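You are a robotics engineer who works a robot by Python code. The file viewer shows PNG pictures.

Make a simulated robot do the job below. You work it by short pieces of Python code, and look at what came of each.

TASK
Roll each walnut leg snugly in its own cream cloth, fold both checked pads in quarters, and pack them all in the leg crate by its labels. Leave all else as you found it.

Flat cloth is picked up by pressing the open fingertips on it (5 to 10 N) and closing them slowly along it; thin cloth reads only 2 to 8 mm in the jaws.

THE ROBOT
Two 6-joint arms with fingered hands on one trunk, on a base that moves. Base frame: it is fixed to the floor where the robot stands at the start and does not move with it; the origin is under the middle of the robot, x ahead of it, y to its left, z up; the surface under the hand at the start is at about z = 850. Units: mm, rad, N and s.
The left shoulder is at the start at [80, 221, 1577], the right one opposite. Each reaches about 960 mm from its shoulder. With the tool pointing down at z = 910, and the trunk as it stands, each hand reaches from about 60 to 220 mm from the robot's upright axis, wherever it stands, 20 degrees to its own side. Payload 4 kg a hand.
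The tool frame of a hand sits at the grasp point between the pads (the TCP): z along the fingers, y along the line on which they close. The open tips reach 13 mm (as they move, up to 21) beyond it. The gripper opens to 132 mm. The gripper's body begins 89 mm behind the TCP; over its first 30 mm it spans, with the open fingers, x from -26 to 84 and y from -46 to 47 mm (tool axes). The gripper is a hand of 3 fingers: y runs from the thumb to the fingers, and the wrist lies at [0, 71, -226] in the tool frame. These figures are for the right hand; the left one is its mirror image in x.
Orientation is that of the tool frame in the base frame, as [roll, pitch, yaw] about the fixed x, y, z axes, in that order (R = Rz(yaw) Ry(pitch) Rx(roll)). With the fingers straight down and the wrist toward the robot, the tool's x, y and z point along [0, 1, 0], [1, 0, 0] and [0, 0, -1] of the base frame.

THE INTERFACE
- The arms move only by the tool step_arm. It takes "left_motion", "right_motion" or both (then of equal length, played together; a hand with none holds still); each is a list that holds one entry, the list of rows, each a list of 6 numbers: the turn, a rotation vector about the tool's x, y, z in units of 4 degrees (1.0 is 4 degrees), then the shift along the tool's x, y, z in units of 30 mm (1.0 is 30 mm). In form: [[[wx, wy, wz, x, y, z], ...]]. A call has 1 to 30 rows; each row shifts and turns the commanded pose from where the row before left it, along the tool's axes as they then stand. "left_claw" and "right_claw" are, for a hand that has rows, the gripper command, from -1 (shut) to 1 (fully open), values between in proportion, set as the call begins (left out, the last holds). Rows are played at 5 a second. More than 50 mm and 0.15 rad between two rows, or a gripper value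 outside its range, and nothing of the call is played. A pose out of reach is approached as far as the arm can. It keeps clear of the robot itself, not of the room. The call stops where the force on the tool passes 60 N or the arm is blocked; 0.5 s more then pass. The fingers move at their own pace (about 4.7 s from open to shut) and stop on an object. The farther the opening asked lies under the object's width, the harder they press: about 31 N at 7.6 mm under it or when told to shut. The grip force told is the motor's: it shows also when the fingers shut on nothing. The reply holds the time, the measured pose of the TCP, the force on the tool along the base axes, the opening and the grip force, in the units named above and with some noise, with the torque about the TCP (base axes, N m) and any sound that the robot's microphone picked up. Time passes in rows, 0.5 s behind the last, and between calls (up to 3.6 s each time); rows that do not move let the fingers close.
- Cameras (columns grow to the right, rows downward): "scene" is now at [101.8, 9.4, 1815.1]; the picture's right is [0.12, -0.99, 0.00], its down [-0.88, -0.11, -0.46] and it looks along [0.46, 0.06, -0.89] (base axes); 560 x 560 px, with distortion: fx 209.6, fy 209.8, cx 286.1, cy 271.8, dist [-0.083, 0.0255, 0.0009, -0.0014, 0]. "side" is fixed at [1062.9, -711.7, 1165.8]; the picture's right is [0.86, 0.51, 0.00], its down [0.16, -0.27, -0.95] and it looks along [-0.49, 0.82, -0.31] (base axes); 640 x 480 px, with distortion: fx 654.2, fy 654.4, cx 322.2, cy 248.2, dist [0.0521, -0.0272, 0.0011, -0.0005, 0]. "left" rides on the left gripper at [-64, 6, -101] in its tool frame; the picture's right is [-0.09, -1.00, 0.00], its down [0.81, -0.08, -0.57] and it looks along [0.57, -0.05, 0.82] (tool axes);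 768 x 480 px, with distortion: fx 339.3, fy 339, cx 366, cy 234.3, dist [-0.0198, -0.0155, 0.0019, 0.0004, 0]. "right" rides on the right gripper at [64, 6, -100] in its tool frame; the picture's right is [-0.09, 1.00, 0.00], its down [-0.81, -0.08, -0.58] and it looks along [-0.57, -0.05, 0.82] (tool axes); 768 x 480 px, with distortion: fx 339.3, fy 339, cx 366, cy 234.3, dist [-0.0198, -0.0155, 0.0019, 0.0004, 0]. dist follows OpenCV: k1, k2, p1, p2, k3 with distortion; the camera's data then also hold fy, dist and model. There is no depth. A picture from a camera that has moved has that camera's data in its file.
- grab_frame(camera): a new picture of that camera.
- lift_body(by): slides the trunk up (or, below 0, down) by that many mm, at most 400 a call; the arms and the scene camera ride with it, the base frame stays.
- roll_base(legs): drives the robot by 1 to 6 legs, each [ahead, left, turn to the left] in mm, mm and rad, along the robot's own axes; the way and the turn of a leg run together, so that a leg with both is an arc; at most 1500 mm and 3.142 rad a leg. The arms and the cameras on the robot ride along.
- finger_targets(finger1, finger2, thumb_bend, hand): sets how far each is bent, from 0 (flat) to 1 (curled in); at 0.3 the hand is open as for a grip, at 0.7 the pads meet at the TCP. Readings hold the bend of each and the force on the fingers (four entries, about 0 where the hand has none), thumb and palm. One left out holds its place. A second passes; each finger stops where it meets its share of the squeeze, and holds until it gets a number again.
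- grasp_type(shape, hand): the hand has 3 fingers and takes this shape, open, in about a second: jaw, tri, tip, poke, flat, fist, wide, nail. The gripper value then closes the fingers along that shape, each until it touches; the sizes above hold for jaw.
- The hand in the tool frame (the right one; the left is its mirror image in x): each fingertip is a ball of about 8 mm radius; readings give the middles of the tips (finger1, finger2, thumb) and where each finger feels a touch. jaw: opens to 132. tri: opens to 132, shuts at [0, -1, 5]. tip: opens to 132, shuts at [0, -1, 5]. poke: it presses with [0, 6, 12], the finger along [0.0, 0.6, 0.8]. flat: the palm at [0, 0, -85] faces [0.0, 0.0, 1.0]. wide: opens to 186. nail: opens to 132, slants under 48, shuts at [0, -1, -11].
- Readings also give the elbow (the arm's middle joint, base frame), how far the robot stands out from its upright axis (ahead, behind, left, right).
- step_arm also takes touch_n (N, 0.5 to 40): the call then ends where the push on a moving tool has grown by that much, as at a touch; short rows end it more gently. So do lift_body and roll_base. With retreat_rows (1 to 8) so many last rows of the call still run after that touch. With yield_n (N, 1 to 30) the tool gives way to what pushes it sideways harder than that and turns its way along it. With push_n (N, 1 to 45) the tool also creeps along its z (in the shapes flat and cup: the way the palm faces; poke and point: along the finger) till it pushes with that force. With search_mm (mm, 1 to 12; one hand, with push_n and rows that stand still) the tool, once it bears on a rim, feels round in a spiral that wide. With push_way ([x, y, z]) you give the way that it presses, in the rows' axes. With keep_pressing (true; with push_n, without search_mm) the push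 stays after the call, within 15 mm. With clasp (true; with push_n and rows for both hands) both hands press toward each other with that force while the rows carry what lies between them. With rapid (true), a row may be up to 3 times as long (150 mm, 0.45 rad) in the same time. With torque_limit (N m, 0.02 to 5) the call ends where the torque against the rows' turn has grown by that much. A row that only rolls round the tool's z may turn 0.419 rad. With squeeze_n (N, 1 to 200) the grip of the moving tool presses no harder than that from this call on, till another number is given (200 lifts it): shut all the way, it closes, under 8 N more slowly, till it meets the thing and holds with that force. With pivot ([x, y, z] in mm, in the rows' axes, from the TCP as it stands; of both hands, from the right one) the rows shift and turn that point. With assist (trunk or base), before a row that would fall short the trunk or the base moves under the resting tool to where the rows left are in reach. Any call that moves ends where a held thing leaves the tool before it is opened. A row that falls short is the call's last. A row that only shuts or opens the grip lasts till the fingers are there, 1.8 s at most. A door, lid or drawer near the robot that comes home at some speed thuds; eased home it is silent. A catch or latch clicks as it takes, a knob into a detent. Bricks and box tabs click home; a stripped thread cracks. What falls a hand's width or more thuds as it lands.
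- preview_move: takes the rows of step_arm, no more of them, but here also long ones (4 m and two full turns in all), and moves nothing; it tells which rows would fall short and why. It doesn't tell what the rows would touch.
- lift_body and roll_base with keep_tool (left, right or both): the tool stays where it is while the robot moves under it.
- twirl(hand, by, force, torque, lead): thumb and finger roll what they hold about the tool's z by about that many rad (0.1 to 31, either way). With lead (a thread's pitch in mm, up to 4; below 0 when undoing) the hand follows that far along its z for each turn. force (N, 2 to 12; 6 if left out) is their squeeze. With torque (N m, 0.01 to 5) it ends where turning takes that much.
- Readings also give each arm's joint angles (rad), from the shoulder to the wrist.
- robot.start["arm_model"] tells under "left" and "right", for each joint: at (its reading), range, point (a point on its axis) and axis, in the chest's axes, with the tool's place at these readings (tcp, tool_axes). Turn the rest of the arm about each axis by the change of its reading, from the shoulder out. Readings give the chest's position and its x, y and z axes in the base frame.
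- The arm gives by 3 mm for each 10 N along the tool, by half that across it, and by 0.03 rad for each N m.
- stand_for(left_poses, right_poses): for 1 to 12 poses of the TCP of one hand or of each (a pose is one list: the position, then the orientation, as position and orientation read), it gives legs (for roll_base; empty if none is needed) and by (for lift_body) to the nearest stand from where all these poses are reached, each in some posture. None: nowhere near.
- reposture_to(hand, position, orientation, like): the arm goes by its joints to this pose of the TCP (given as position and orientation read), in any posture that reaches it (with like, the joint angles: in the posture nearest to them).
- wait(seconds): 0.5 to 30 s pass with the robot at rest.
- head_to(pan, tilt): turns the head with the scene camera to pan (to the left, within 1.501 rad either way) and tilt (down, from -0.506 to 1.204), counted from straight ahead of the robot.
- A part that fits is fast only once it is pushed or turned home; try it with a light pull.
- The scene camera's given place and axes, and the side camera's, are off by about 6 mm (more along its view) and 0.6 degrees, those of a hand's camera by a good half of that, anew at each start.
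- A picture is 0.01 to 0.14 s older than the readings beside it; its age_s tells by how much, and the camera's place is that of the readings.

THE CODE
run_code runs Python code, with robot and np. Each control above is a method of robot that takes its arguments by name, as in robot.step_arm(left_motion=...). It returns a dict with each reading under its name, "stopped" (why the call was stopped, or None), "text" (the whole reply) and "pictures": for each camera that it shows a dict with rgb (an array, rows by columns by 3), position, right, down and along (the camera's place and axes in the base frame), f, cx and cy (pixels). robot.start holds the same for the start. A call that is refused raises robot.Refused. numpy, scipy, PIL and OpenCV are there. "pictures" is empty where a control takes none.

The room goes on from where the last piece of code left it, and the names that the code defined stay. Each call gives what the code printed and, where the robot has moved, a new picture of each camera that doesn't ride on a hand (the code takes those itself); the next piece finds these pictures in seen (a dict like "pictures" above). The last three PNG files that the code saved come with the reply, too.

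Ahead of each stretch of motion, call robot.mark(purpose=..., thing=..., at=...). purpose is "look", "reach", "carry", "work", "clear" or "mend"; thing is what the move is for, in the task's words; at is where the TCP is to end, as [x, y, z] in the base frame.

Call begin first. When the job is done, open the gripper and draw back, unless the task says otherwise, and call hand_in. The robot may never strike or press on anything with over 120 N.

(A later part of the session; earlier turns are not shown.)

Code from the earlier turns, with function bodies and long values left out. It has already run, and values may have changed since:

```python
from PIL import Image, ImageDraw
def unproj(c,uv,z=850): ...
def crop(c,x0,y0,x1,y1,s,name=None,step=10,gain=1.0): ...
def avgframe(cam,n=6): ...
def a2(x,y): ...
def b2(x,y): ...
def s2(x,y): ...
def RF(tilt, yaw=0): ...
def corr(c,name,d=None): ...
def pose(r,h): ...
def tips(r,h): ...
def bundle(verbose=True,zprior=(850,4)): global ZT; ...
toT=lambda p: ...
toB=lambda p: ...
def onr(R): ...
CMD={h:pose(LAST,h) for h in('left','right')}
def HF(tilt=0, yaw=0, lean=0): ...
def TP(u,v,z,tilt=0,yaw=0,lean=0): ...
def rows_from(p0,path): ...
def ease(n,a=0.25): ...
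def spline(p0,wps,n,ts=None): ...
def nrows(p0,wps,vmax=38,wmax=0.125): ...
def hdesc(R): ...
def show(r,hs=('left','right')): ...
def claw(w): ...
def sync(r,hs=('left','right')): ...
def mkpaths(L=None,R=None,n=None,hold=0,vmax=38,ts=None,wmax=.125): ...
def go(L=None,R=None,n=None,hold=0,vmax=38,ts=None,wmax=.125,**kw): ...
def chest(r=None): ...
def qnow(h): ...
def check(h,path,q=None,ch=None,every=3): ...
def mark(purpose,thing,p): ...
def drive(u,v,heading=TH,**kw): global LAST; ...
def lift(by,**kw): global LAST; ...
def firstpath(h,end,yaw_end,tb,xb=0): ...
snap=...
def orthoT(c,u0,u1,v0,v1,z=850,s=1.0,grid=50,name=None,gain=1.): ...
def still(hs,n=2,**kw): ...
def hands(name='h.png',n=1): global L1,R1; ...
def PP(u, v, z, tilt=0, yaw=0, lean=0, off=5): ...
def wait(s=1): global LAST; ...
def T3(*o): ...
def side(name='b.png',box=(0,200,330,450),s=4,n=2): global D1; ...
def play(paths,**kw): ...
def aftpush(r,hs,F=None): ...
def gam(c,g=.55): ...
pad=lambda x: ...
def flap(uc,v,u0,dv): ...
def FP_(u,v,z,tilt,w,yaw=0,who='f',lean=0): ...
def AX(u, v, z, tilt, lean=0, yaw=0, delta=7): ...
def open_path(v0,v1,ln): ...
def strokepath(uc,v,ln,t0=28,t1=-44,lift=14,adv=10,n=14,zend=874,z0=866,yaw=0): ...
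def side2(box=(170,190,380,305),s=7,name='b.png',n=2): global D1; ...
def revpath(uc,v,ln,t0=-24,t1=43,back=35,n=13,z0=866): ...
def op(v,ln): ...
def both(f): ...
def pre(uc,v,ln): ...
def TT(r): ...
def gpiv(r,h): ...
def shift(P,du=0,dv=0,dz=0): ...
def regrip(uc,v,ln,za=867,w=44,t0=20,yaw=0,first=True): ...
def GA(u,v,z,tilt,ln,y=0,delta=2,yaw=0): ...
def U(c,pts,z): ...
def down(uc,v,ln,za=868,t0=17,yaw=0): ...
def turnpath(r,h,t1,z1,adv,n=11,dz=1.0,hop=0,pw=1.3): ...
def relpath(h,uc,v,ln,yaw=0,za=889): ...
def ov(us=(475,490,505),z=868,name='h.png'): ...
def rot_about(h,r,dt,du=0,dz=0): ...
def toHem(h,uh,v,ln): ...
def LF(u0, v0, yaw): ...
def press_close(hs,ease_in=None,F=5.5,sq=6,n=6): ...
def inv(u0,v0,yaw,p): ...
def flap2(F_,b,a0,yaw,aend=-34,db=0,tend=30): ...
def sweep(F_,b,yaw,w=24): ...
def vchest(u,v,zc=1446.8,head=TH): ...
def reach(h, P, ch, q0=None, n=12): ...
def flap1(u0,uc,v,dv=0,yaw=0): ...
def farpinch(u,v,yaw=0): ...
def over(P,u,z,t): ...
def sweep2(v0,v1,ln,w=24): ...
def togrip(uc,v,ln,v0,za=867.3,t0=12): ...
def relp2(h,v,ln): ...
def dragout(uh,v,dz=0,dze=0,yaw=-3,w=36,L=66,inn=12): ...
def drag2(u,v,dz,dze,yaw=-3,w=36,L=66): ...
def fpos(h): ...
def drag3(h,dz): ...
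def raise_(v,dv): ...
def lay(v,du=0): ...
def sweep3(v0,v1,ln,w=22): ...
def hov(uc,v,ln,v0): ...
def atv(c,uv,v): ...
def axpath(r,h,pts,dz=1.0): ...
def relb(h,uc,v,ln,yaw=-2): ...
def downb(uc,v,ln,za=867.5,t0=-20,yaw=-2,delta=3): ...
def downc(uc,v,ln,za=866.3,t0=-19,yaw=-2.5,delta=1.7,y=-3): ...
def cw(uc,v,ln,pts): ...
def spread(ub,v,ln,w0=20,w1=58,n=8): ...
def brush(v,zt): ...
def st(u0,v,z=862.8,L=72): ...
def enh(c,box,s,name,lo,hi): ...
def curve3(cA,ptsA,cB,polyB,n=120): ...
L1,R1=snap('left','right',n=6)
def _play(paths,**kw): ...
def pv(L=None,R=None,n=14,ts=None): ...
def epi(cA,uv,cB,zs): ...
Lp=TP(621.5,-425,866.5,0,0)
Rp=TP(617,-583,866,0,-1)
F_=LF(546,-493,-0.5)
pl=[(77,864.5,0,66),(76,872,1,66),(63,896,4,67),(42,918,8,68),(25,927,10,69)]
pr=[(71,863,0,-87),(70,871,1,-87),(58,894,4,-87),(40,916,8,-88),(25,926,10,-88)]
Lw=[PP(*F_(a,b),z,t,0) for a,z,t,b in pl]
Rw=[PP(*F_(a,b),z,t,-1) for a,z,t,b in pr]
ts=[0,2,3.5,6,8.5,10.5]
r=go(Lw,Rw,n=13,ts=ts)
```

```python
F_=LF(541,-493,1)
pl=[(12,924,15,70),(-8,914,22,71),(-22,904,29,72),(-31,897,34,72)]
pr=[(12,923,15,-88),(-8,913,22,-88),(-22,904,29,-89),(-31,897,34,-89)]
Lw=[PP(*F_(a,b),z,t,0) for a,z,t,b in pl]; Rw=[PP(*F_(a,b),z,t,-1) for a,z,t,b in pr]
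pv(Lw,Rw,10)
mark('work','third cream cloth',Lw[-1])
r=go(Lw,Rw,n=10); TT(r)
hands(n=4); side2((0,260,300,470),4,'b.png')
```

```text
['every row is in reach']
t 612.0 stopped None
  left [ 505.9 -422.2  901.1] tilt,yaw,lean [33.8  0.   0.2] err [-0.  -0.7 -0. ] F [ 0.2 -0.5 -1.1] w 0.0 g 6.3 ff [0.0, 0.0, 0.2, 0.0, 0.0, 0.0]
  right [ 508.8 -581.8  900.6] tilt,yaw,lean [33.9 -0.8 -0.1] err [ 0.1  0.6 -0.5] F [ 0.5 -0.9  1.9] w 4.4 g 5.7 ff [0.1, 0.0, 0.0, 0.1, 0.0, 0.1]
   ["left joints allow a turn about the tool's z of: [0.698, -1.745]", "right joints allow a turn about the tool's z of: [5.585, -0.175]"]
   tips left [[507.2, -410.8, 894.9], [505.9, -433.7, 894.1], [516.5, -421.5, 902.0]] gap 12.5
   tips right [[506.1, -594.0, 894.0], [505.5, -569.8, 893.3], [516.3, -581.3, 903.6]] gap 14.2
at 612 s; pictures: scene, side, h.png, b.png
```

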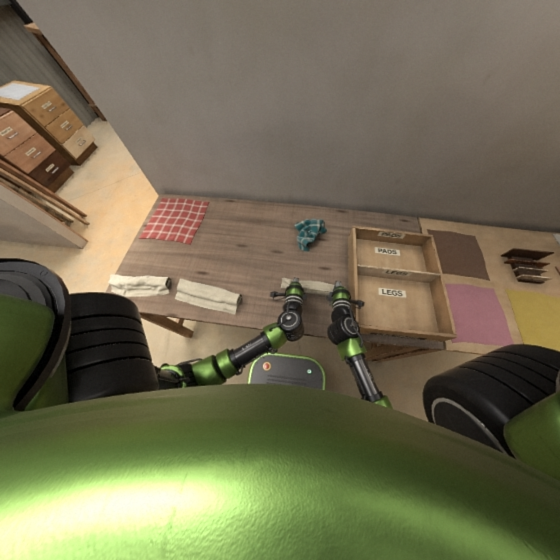

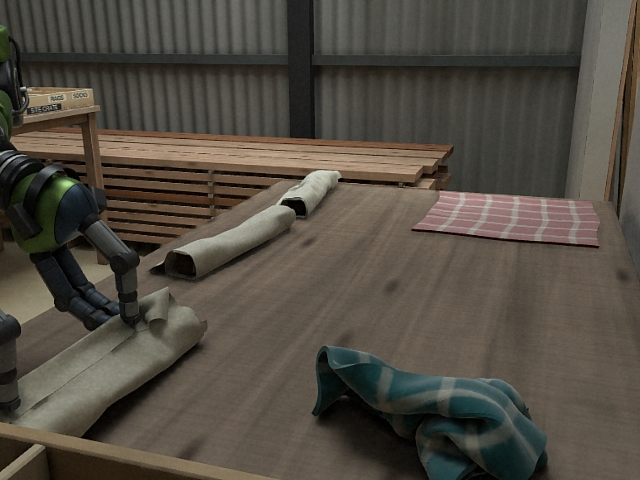

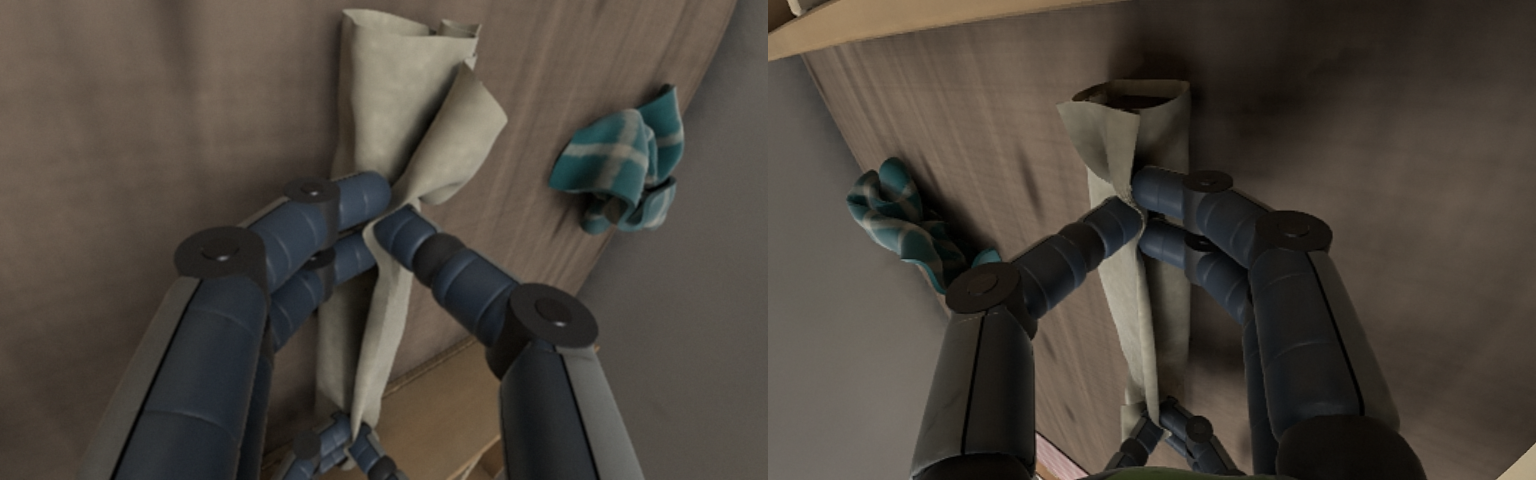

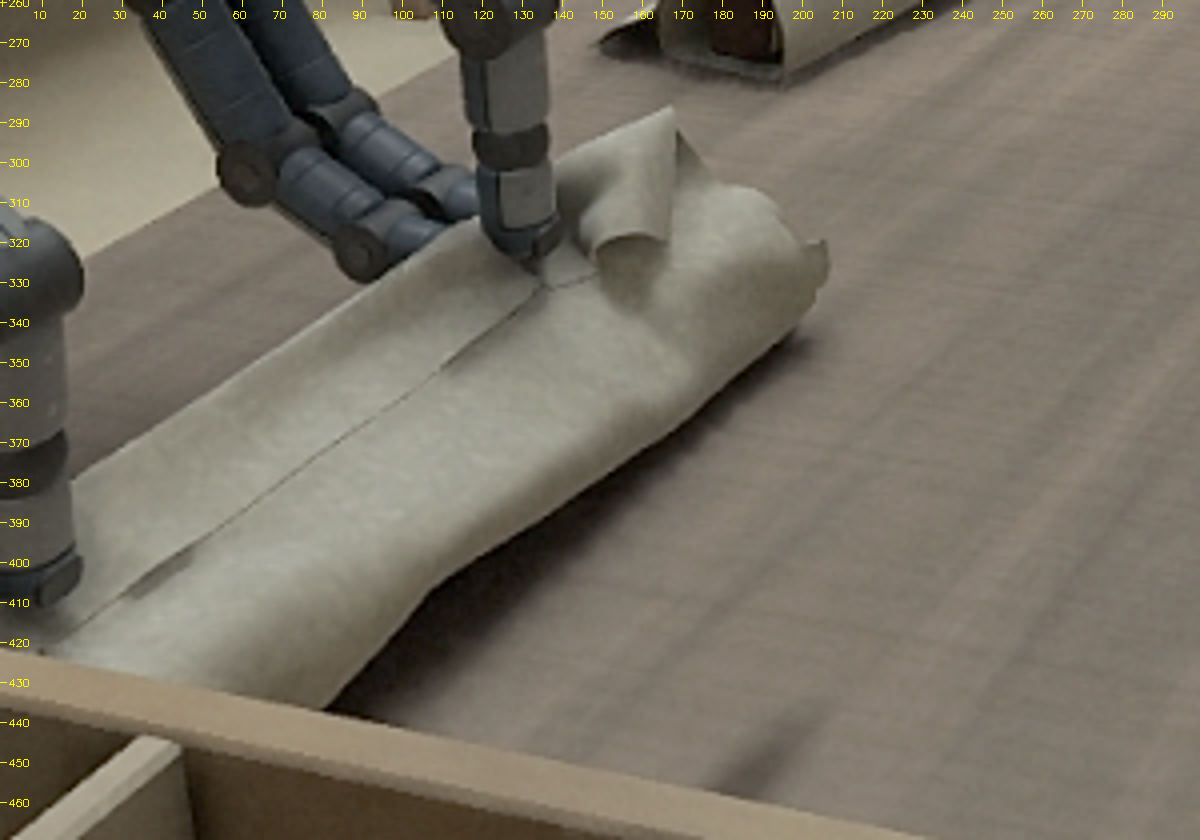

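```python
print(U(R1,[(421,85),(421,200),(419,360)],868),U(L1,[(343,14),(338,140)],868))
Lw=[shift(CMD['left'],-9,0,-2),shift(CMD['left'],-17,0,2),PP(486,-420,922,26,0)]
Rw=[shift(CMD['right'],-9,0,-2),shift(CMD['right'],-17,0,2),PP(488,-582,922,26,-1)]
mark('clear','third cream cloth',Lw[-1])
r=go(Lw,Rw,n=8,ts=[0,3,5,8],lw=24,rw=24); TT(r)
hands(n=4); side2((0,260,300,470),4,'b.png')
```

```text
[[503.3, -622.9, 868.0], [504.1, -574.3, 868.0], [507.3, -454.1, 868.0]] [[510.0, -360.8, 868.0], [510.7, -401.9, 868.0]]
t 614.3 stopped None
  left [ 482.8 -420.3  926.4] tilt,yaw,lean [26.   0.2  0.3] err [-1.  -0.3 -0.1] F [-0.4  0.2 -1.7] w 25.0 g 0.0 ff [0.0, 0.0, 0.0, 0.1, 0.0, 0.1]
  right [ 485.2 -581.1  925.7] tilt,yaw,lean [26.  -0.6  0.1] err [-0.6  0.9 -0.8] F [-0.1 -1.5  1.9] w 24.2 g 0.0 ff [0.0, 0.0, 0.0, 0.0, 0.0, 0.1]
   ["left joints allow a turn about the tool's z of: [0.524, -1.396]", "right joints allow a turn about the tool's z of: [1.92, -0.175]"]
   tips left [[466.9, -408.0, 913.2], [467.2, -432.4, 913.2], [503.7, -420.0, 931.9]] gap 41.2
   tips right [[469.4, -592.3, 912.0], [469.6, -568.9, 912.2], [506.4, -581.9, 931.2]] gap 41.6
at 614 s; pictures: scene, side, h.png, b.png
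```

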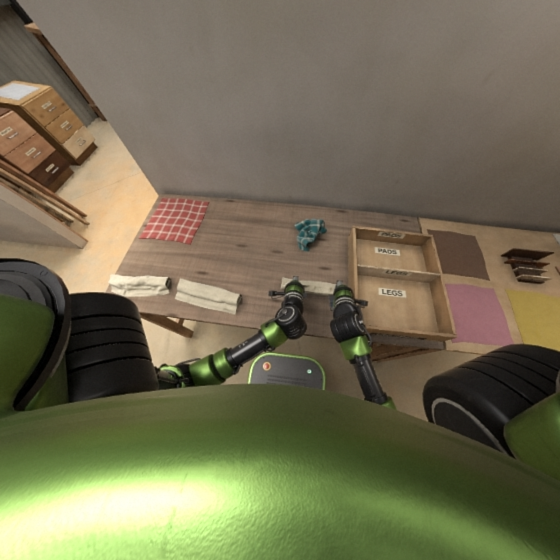

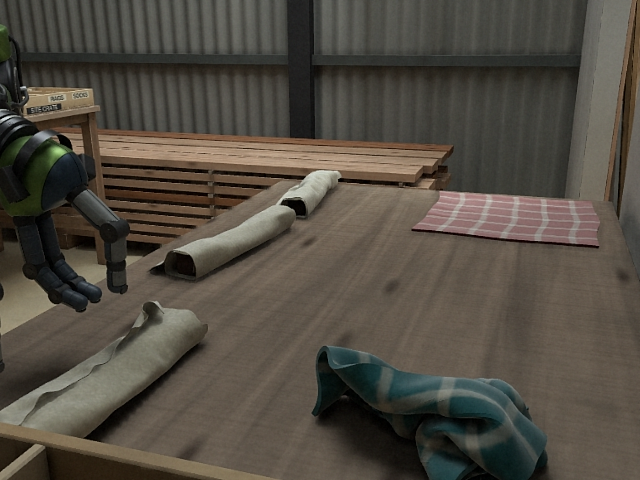

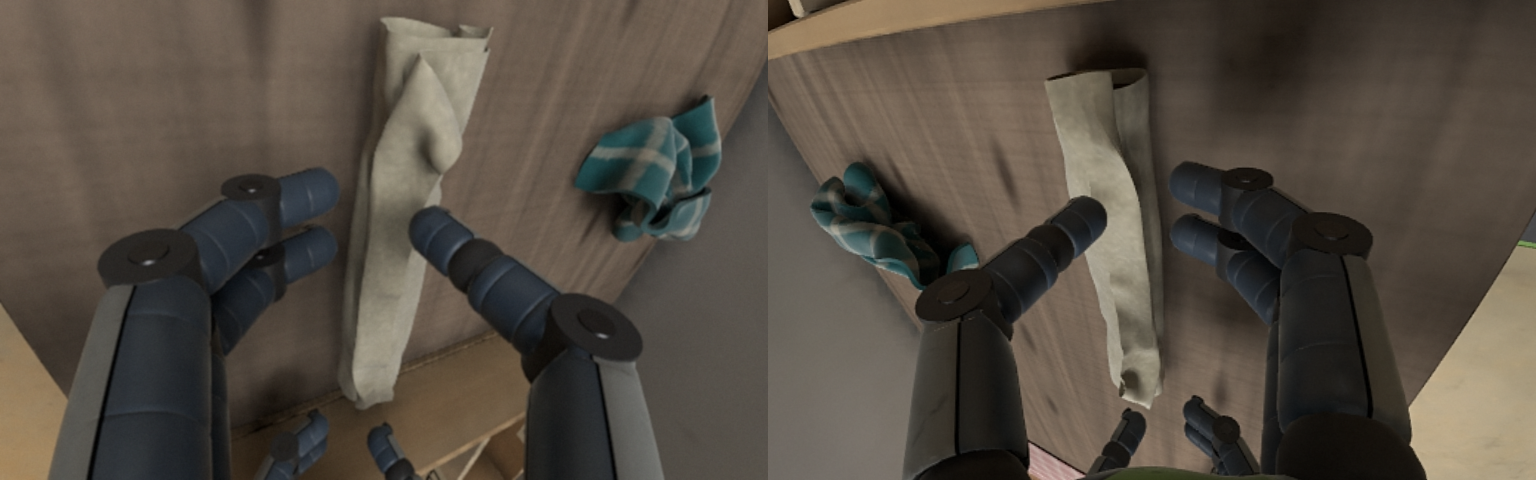

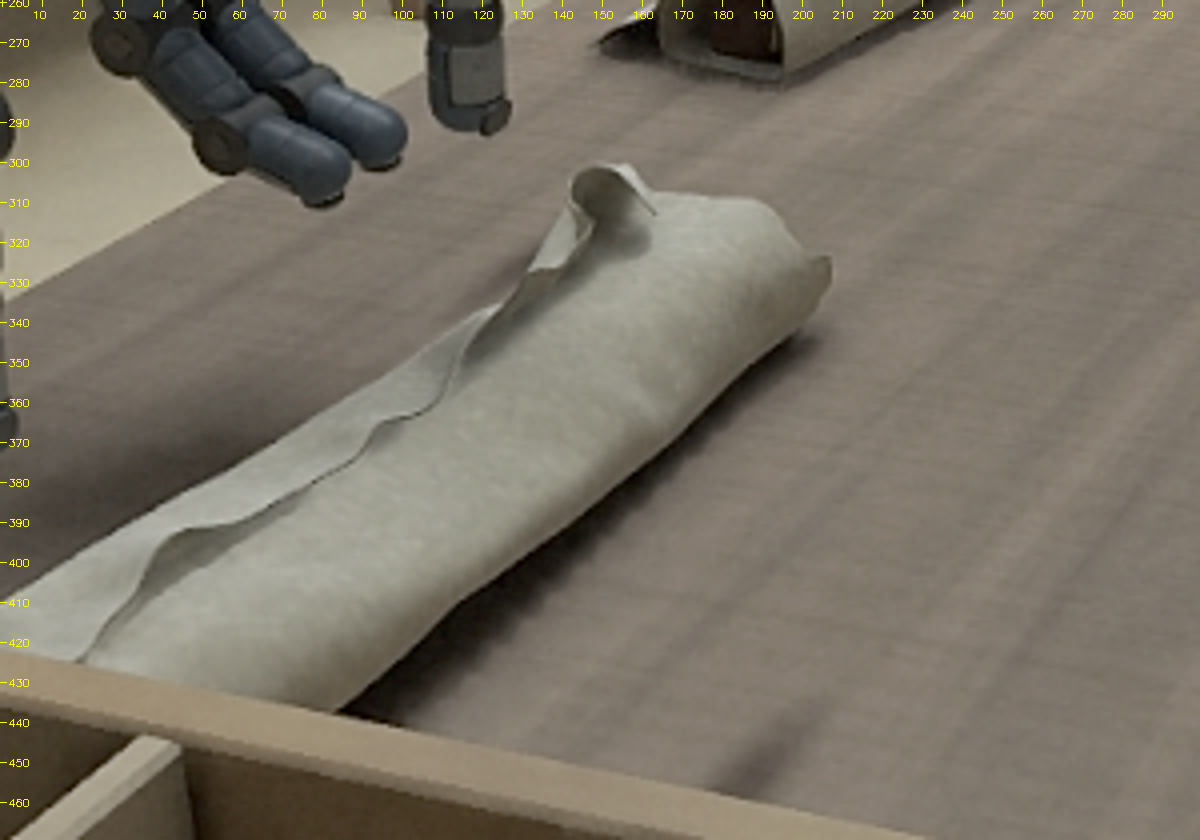

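```python
hands(n=6); D1=snap('side',n=6)[0]
crop(gam(R1,.65),260,50,420,260,4.5,'a.png')
crop(gam(L1,.75),340,0,510,240,4,'c.png')
crop(gam(D1,.6),0,290,220,440,6,'b.png')
```

```text
at 614 s; pictures: a.png, c.png, b.png
```

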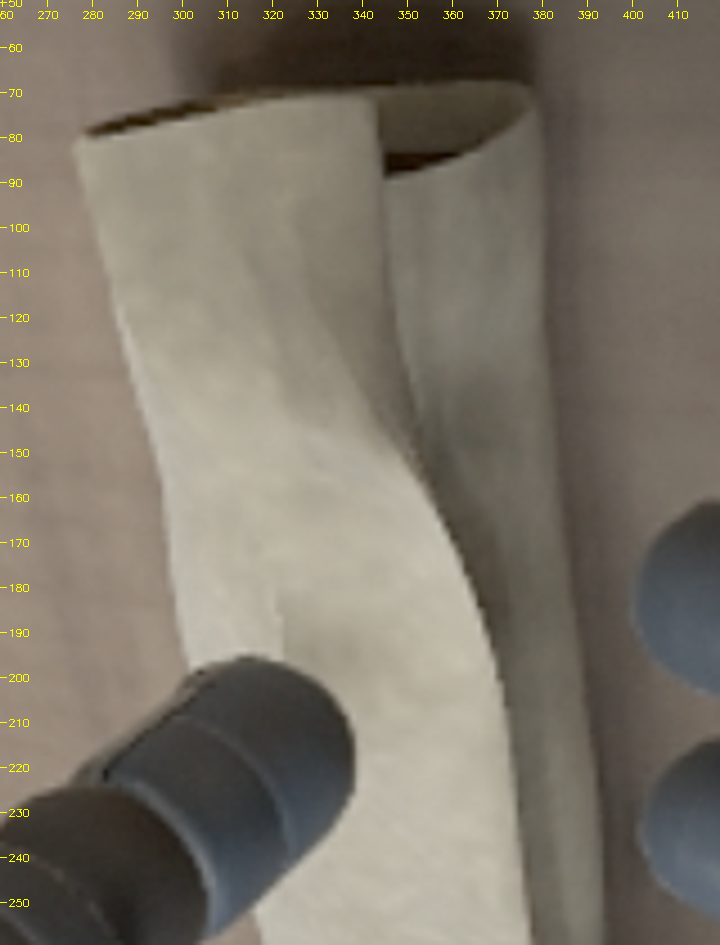

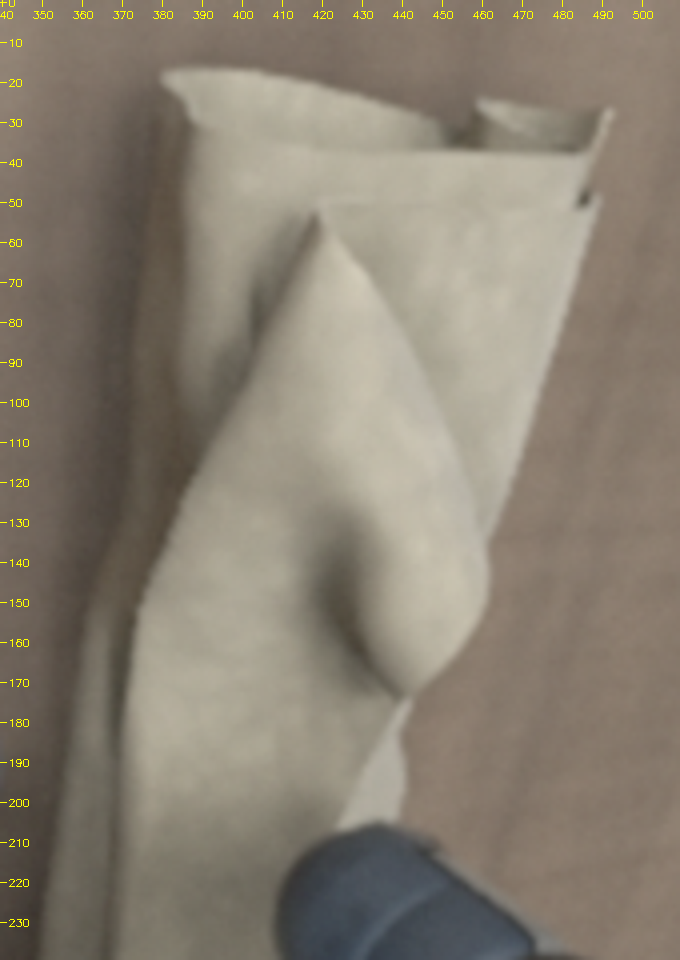

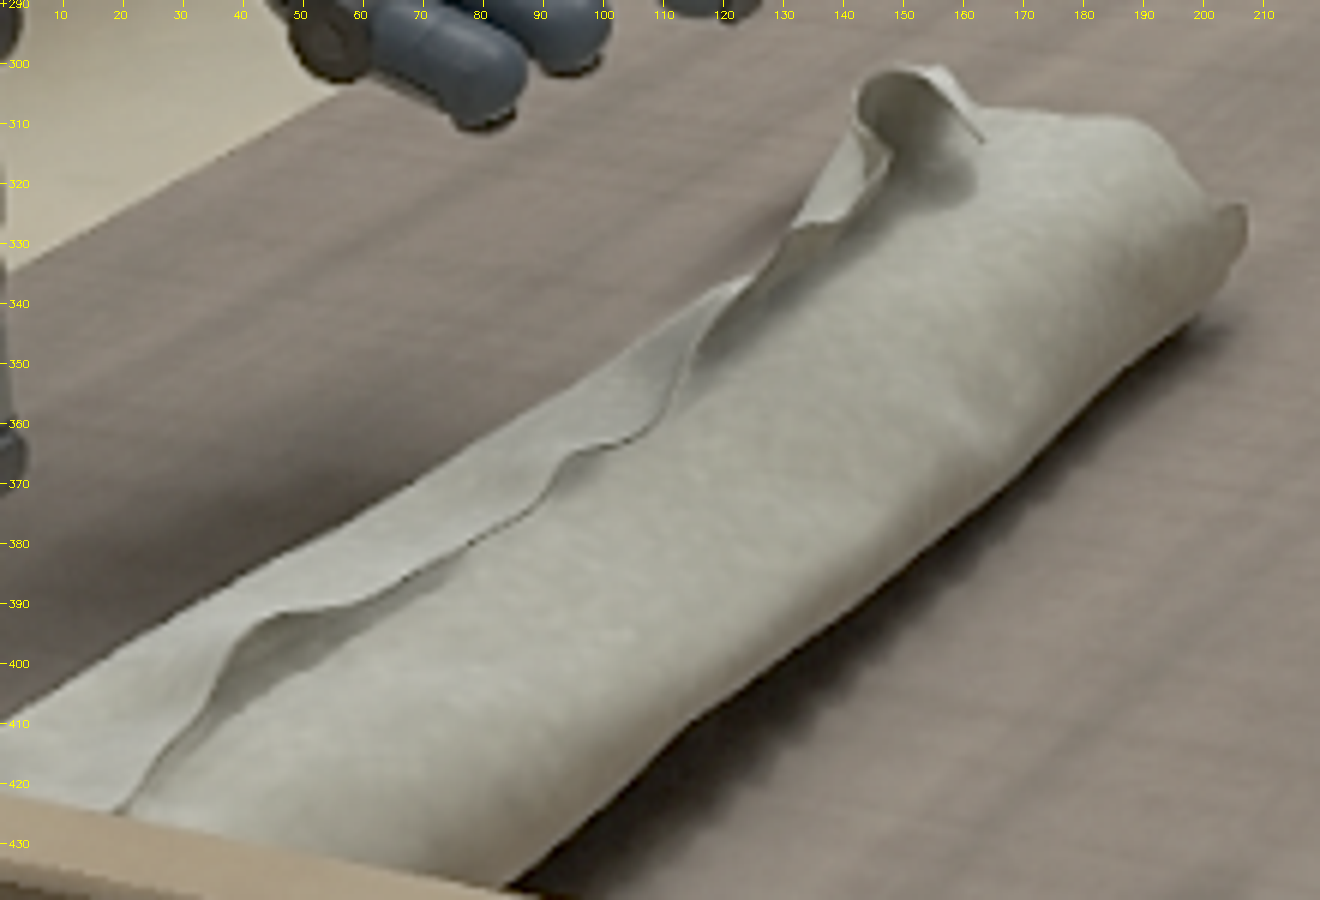

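```python
poly=[(163,313),(155,303),(147,302),(143,308),(147,315),(139,326),(131,328),(124,337),(115,350),(107,362),(95,365),(87,375),(62,389),(47,391),(38,398),(33,407),(20,424)]
curve3(L1,[(461,142),(453,160),(442,173),(432,188),(422,206)],D1,poly)
curve3(R1,[(277,80),(287,120),(297,160),(322,185)],D1,poly)
for p in poly: print(p,[toT(q).round(0).tolist() for z in(888,898) for q in unproj(D1,[p],z)])
print('far bottom',U(D1,[(85,437),(115,409),(170,368),(197,342)],853))
print('fold',U(R1,[(343,75),(352,145),(370,200),(378,260)],888),U(L1,[(419,52),(395,105),(374,155),(368,230),(358,330)],888))
S=snap('scene',n=6)[0]
Image.fromarray(orthoT(S,460,620,-650,-330,888,4,20,gain=1.1)).save('c.png')
```

```text
(461, 142) [161. 310.] (array([ 537.9, -401.5,  900.5]), array([0., 0.]))
(453, 160) [148. 302.] (array([ 527.2, -405.3,  909.5]), array([0.1, 0.1]))
(442, 173) [147. 315.] (array([ 530.9, -415.3,  901. ]), array([0.1, 0.1]))
(432, 188) [142. 322.] (array([ 530.8, -424.5,  897.1]), array([0.3, 0.3]))
(422, 206) [134. 327.] (array([ 528.3, -434.9,  895.6]), array([0.1, 0.1]))
(277, 80) [ 20. 424.] (array([ 547.6, -615.9,  897.4]), array([10.8, 10.8]))
(287, 120) [ 20. 424.] (array([ 543.6, -603.7,  895.1]), array([3.8, 3.8]))
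(297, 160) [ 28. 414.] (array([ 539.5, -587.6,  896.1]), array([0.2, 0.2]))
(322, 185) [ 33. 407.] (array([ 530.7, -572.6,  891.6]), array([0.1, 0.1]))
(163, 313) [[528.0, -382.0, 888.0], [540.0, -402.0, 898.0]]
(155, 303) [[505.0, -361.0, 888.0], [519.0, -382.0, 898.0]]
(147, 302) [[496.0, -361.0, 888.0], [510.0, -382.0, 898.0]]
(143, 308) [[501.0, -377.0, 888.0], [514.0, -397.0, 898.0]]
(147, 315) [[514.0, -391.0, 888.0], [528.0, -411.0, 898.0]]
(139, 326) [[522.0, -417.0, 888.0], [535.0, -435.0, 898.0]]
(131, 328) [[517.0, -423.0, 888.0], [530.0, -441.0, 898.0]]
(124, 337) [[522.0, -442.0, 888.0], [535.0, -460.0, 898.0]]
(115, 350) [[530.0, -468.0, 888.0], [542.0, -484.0, 898.0]]
(107, 362) [[537.0, -489.0, 888.0], [549.0, -505.0, 898.0]]
(95, 365) [[530.0, -497.0, 888.0], [543.0, -513.0, 898.0]]
(87, 375) [[534.0, -514.0, 888.0], [547.0, -529.0, 898.0]]
(62, 389) [[529.0, -539.0, 888.0], [542.0, -553.0, 898.0]]
(47, 391) [[520.0, -545.0, 888.0], [533.0, -559.0, 898.0]]
(38, 398) [[520.0, -556.0, 888.0], [534.0, -569.0, 898.0]]
(33, 407) [[526.0, -568.0, 888.0], [539.0, -581.0, 898.0]]
(20, 424) [[533.0, -589.0, 888.0], [546.0, -602.0, 898.0]]
far bottom [[552.8, -547.3, 853.0], [551.4, -505.0, 853.0], [559.1, -427.1, 853.0], [557.1, -369.2, 853.0]]
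fold [[511.2, -624.9, 888.0], [511.4, -594.3, 888.0], [505.2, -565.6, 888.0], [504.5, -526.3, 888.0]] [[516.9, -368.8, 888.0], [509.4, -388.7, 888.0], [502.4, -409.5, 888.0], [504.0, -449.0, 888.0], [505.6, -525.2, 888.0]]
at 614 s; pictures: c.png
```

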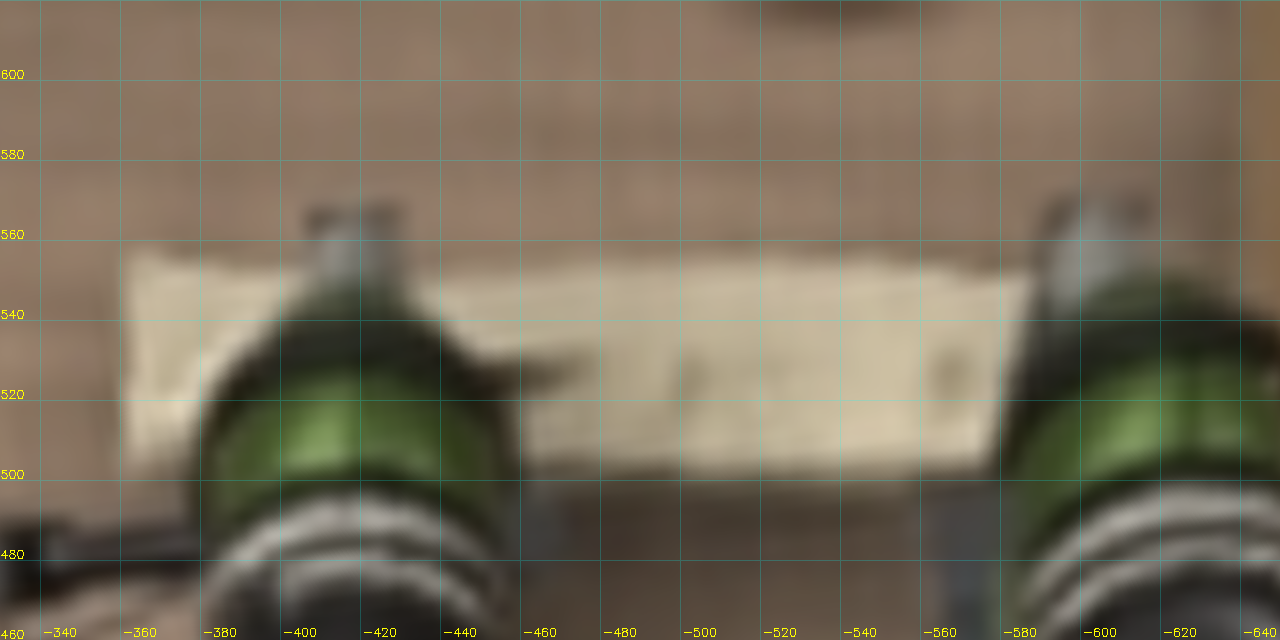

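```python
Lw=[PP(503,-420,925,12,0),PP(516,-420,915,0,0),PP(516,-420,894.5,-2,0)]
Rw=[PP(503,-568,925,12,-1),PP(516,-558,915,0,-1),PP(516,-557,892.5,-2,-1)]
pv(Lw,Rw,10)
mark('reach','third cream cloth',Lw[-1])
r=go(Lw,Rw,n=10,lw=50,rw=50); TT(r)
hands(n=3); side2((0,260,300,470),4,'b.png')
```

```text
['every row is in reach']
t 616.9 stopped None
  left [ 515.8 -420.4  899.4] tilt,yaw,lean [-2.   0.1 -0. ] err [-0.4 -0.4 -0.1] F [-0.1 -1.   0.3] w 50.2 g 0.0 ff [0.1, 0.0, 0.0, 0.0, 0.0, 0.0]
  right [ 516.  -556.5  896.7] tilt,yaw,lean [-2.  -1.2 -0.1] err [-0.2  0.5 -0.8] F [ 0.7 -0.7  0.9] w 49.9 g 0.0 ff [0.1, 0.0, 0.0, 0.0, 0.0, 0.1]
   ["left joints allow a turn about the tool's z of: [0.349, -0.873]", "right joints allow a turn about the tool's z of: [0.873, -0.175]"]
   tips left [[482.3, -407.8, 895.8], [482.6, -432.4, 895.3], [548.9, -420.2, 894.0]] gap 66.5
   tips right [[483.2, -568.0, 892.5], [483.0, -544.9, 893.3], [549.7, -557.9, 891.1]] gap 66.7
at 617 s; pictures: scene, side, h.png, b.png
```

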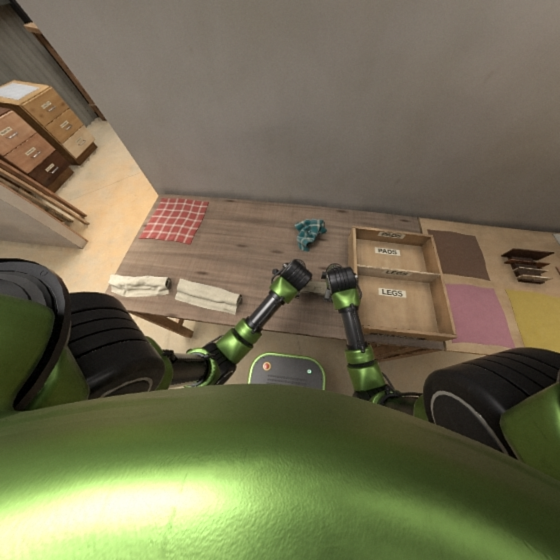

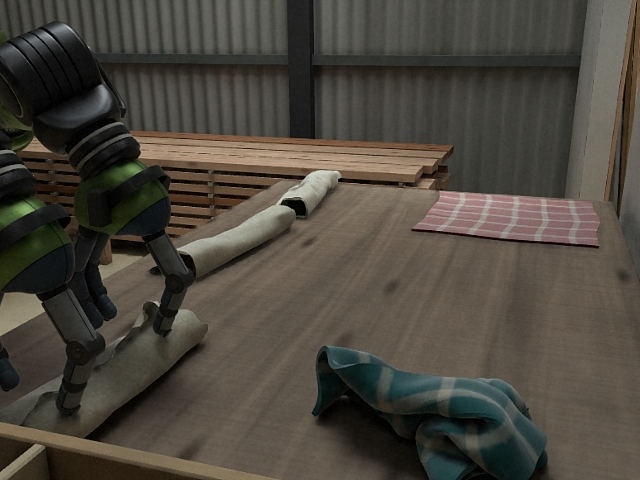

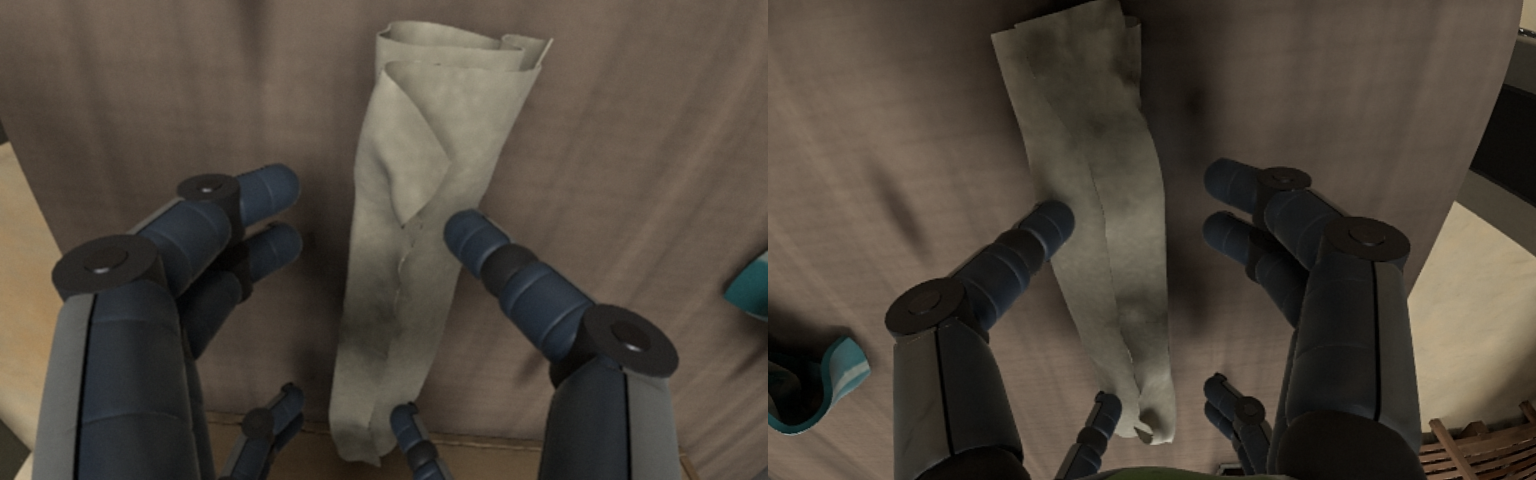

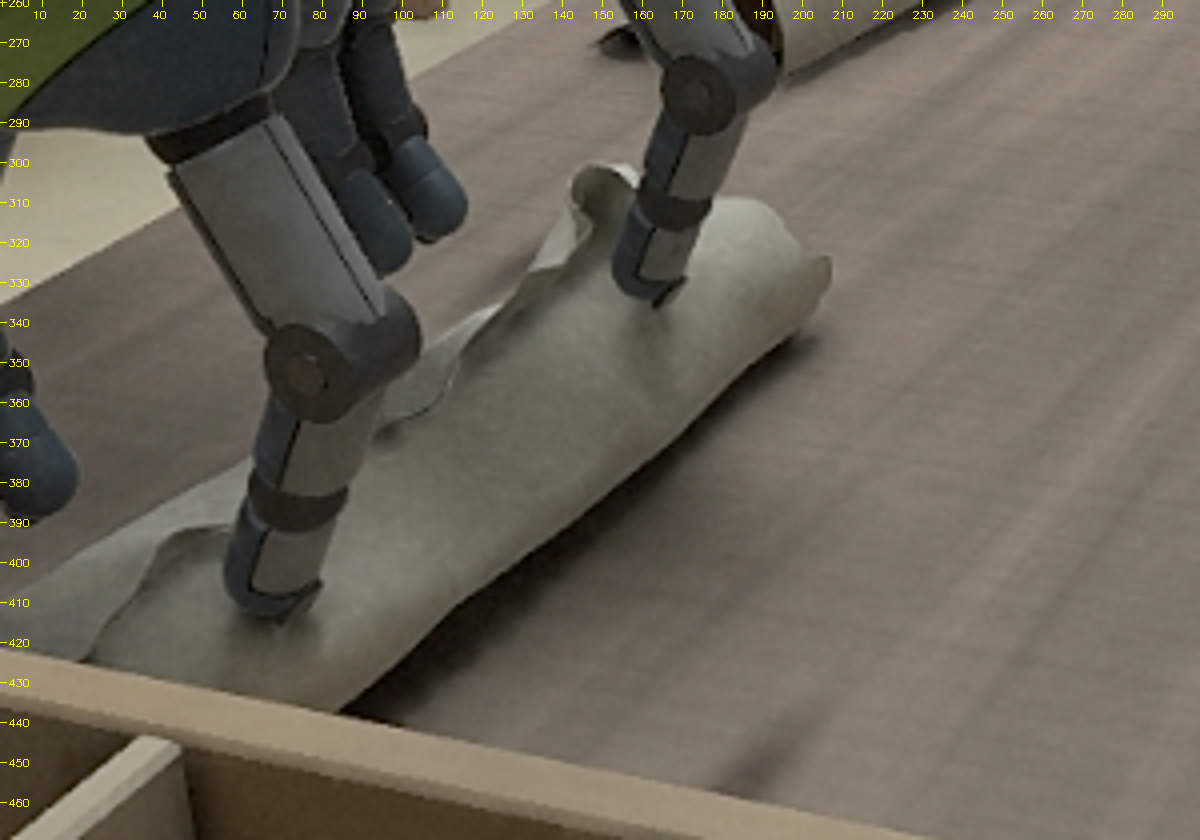

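```python
crop(gam(R1,.65),220,0,420,330,3.2,'a.png')
poly=[(62,389),(55,391),(47,392),(41,395),(38,399),(33,408),(20,425)]
curve3(R1,[(300,125),(320,160),(326,185),(331,210),(338,250)],D1,poly)
```

```text
(300, 125) [ 20. 425.] (array([ 535.9, -592.4,  889.3]), array([0.2, 0.2]))
(320, 160) [ 28. 415.] (array([ 531.4, -579.2,  889.2]), array([0., 0.]))
(326, 185) [ 35. 405.] (array([ 530.6, -570.5,  892.2]), array([0., 0.]))
(331, 210) [ 41. 395.] (array([ 530.1, -561.9,  896. ]), array([0., 0.]))
(338, 250) [ 62. 389.] (array([ 531.1, -539.5,  889.7]), array([1.1, 1.1]))
at 617 s; pictures: a.png
```

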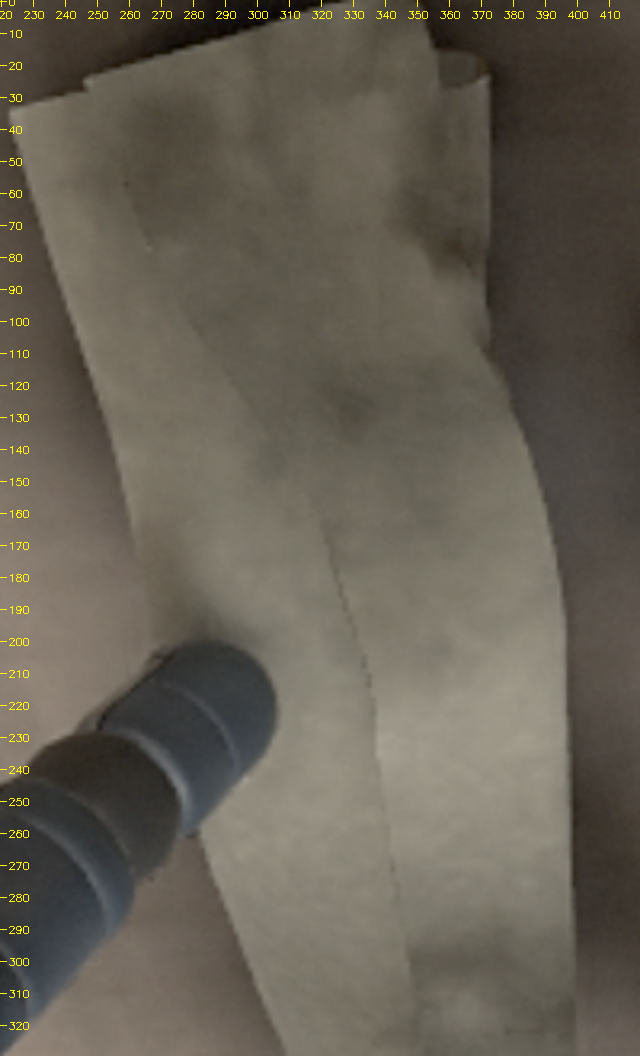

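```python
mark('reach','third cream cloth',CMD['left'])
P={'left':spline(CMD['left'],[shift(CMD['left'],0,0,-0.5)],9),'right':spline(CMD['right'],[shift(CMD['right'],0,-1,0.3)],9)}
r=play(P,lw=0,rw=0,squeeze_n=6); TT(r)
hands(n=3); side2((0,260,300,470),4,'b.png')
```

```text
t 621.5 stopped None
  left [ 515.4 -420.8  899.1] tilt,yaw,lean [-2.   0.1 -0. ] err [-0.8 -0.8  0.1] F [ 0.4 -1.3  0.1] w 0.0 g 6.0 ff [0.0, 0.1, 0.0, 0.0, 0.0, 0.1]
  right [ 515.6 -556.7  897.2] tilt,yaw,lean [-2.  -1.2 -0.1] err [-0.5  1.3 -0.6] F [-0.2 -0.7  2.1] w 0.0 g 5.8 ff [0.0, 0.1, 0.1, 0.0, 0.1, 0.0]
   ["left joints allow a turn about the tool's z of: [0.349, -0.873]", "right joints allow a turn about the tool's z of: [0.873, -0.175]"]
   tips left [[508.2, -409.3, 893.1], [510.1, -432.8, 893.4], [520.4, -420.6, 892.8]] gap 11.2
   tips right [[507.6, -568.7, 892.8], [511.3, -544.3, 892.5], [523.5, -556.5, 892.9]] gap 14.0
at 622 s; pictures: scene, side, h.png, b.png
```

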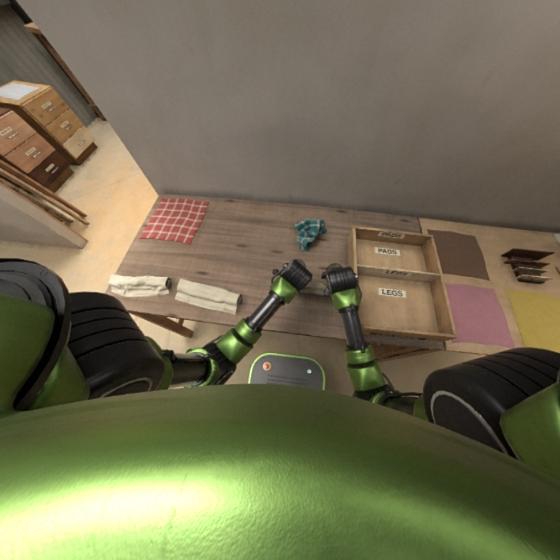

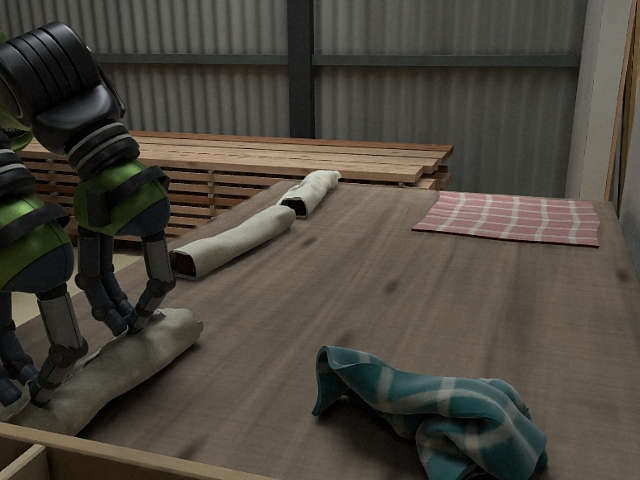

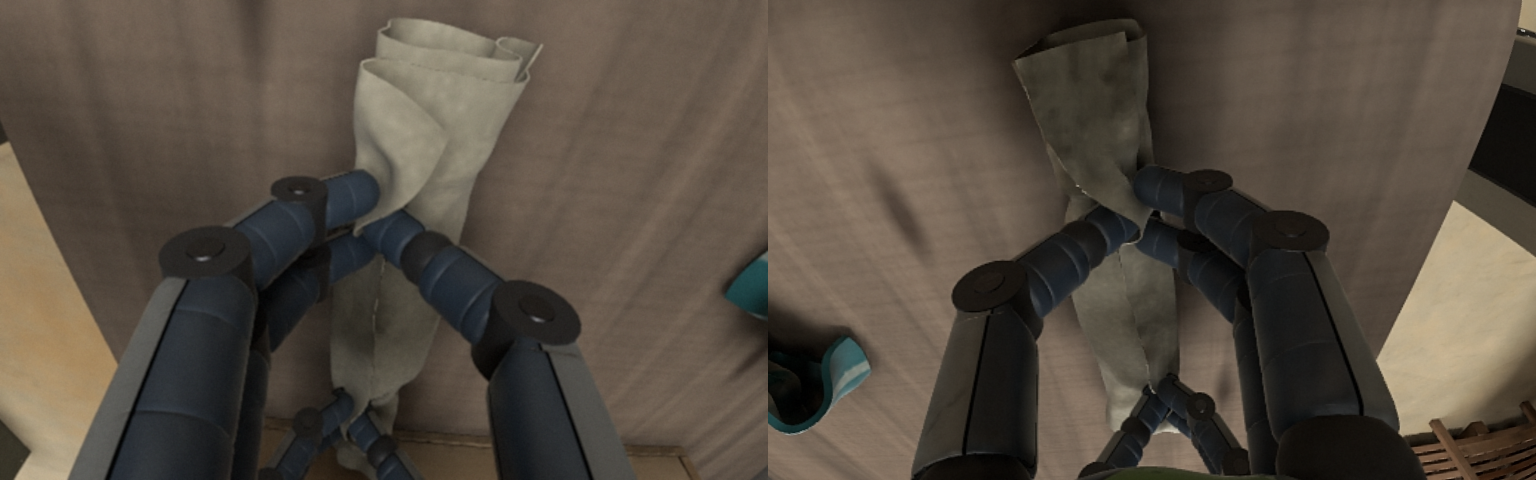

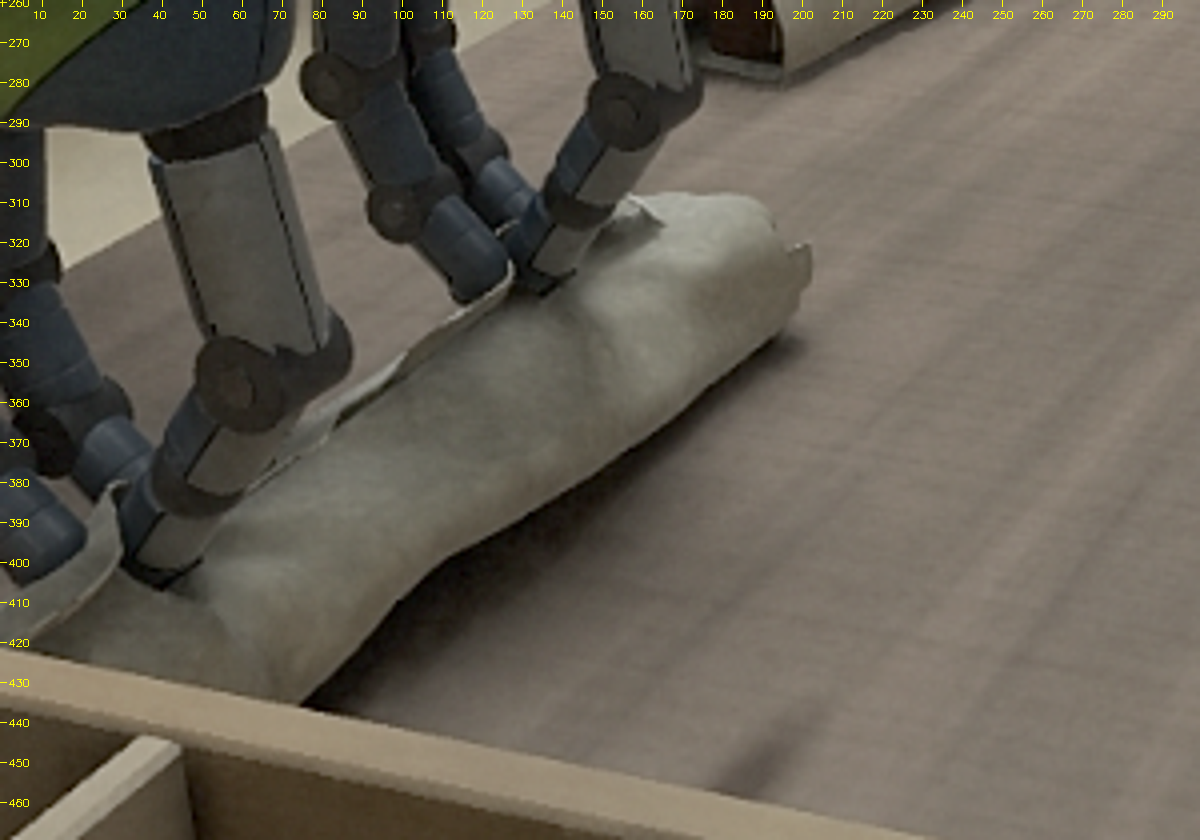

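```python
Lw=[PP(510,-420,899,6,0),PP(496,-420,896,22,0),PP(486,-420,886,34,0),PP(482,-420,876,40,0)]
Rw=[PP(510,-557,899,6,-1),PP(496,-557,896,22,-1),PP(486,-557,886,34,-1),PP(482,-557,876,40,-1)]
pv(Lw,Rw,11)
mark('work','third cream cloth',Lw[-1])
r=go(Lw,Rw,n=11); TT(r)
hands(n=3); side2((0,260,300,470),4,'b.png')
```

```text
['every row is in reach']
t 625.0 stopped None
  left [ 478.2 -420.1  879.8] tilt,yaw,lean [40.1  0.2 -0.1] err [-0.5 -0.1 -0. ] F [-1.2  0.6  0.1] w 0.0 g 5.7 ff [0.0, 0.1, 0.1, 0.1, 0.0, 0.0]
  right [ 475.3 -554.7  888.9] tilt,yaw,lean [40.9 -0.6 -0.2] err [-3.5  2.2  9.1] F [-4.1 -4.1 24.4] w 0.0 g 6.2 ff [0.1, 0.0, 0.1, 0.1, 0.0, 0.0]
   ["left joints allow a turn about the tool's z of: [0.698, -0.698]", "right joints allow a turn about the tool's z of: [0.698, -0.524]"]
   tips left [[476.8, -408.6, 870.5], [478.2, -432.1, 872.0], [485.1, -420.5, 879.8]] gap 11.3
   tips right [[475.7, -566.8, 888.0], [476.3, -542.6, 884.6], [486.5, -554.9, 893.5]] gap 12.7
at 625 s; pictures: scene, side, h.png, b.png
```

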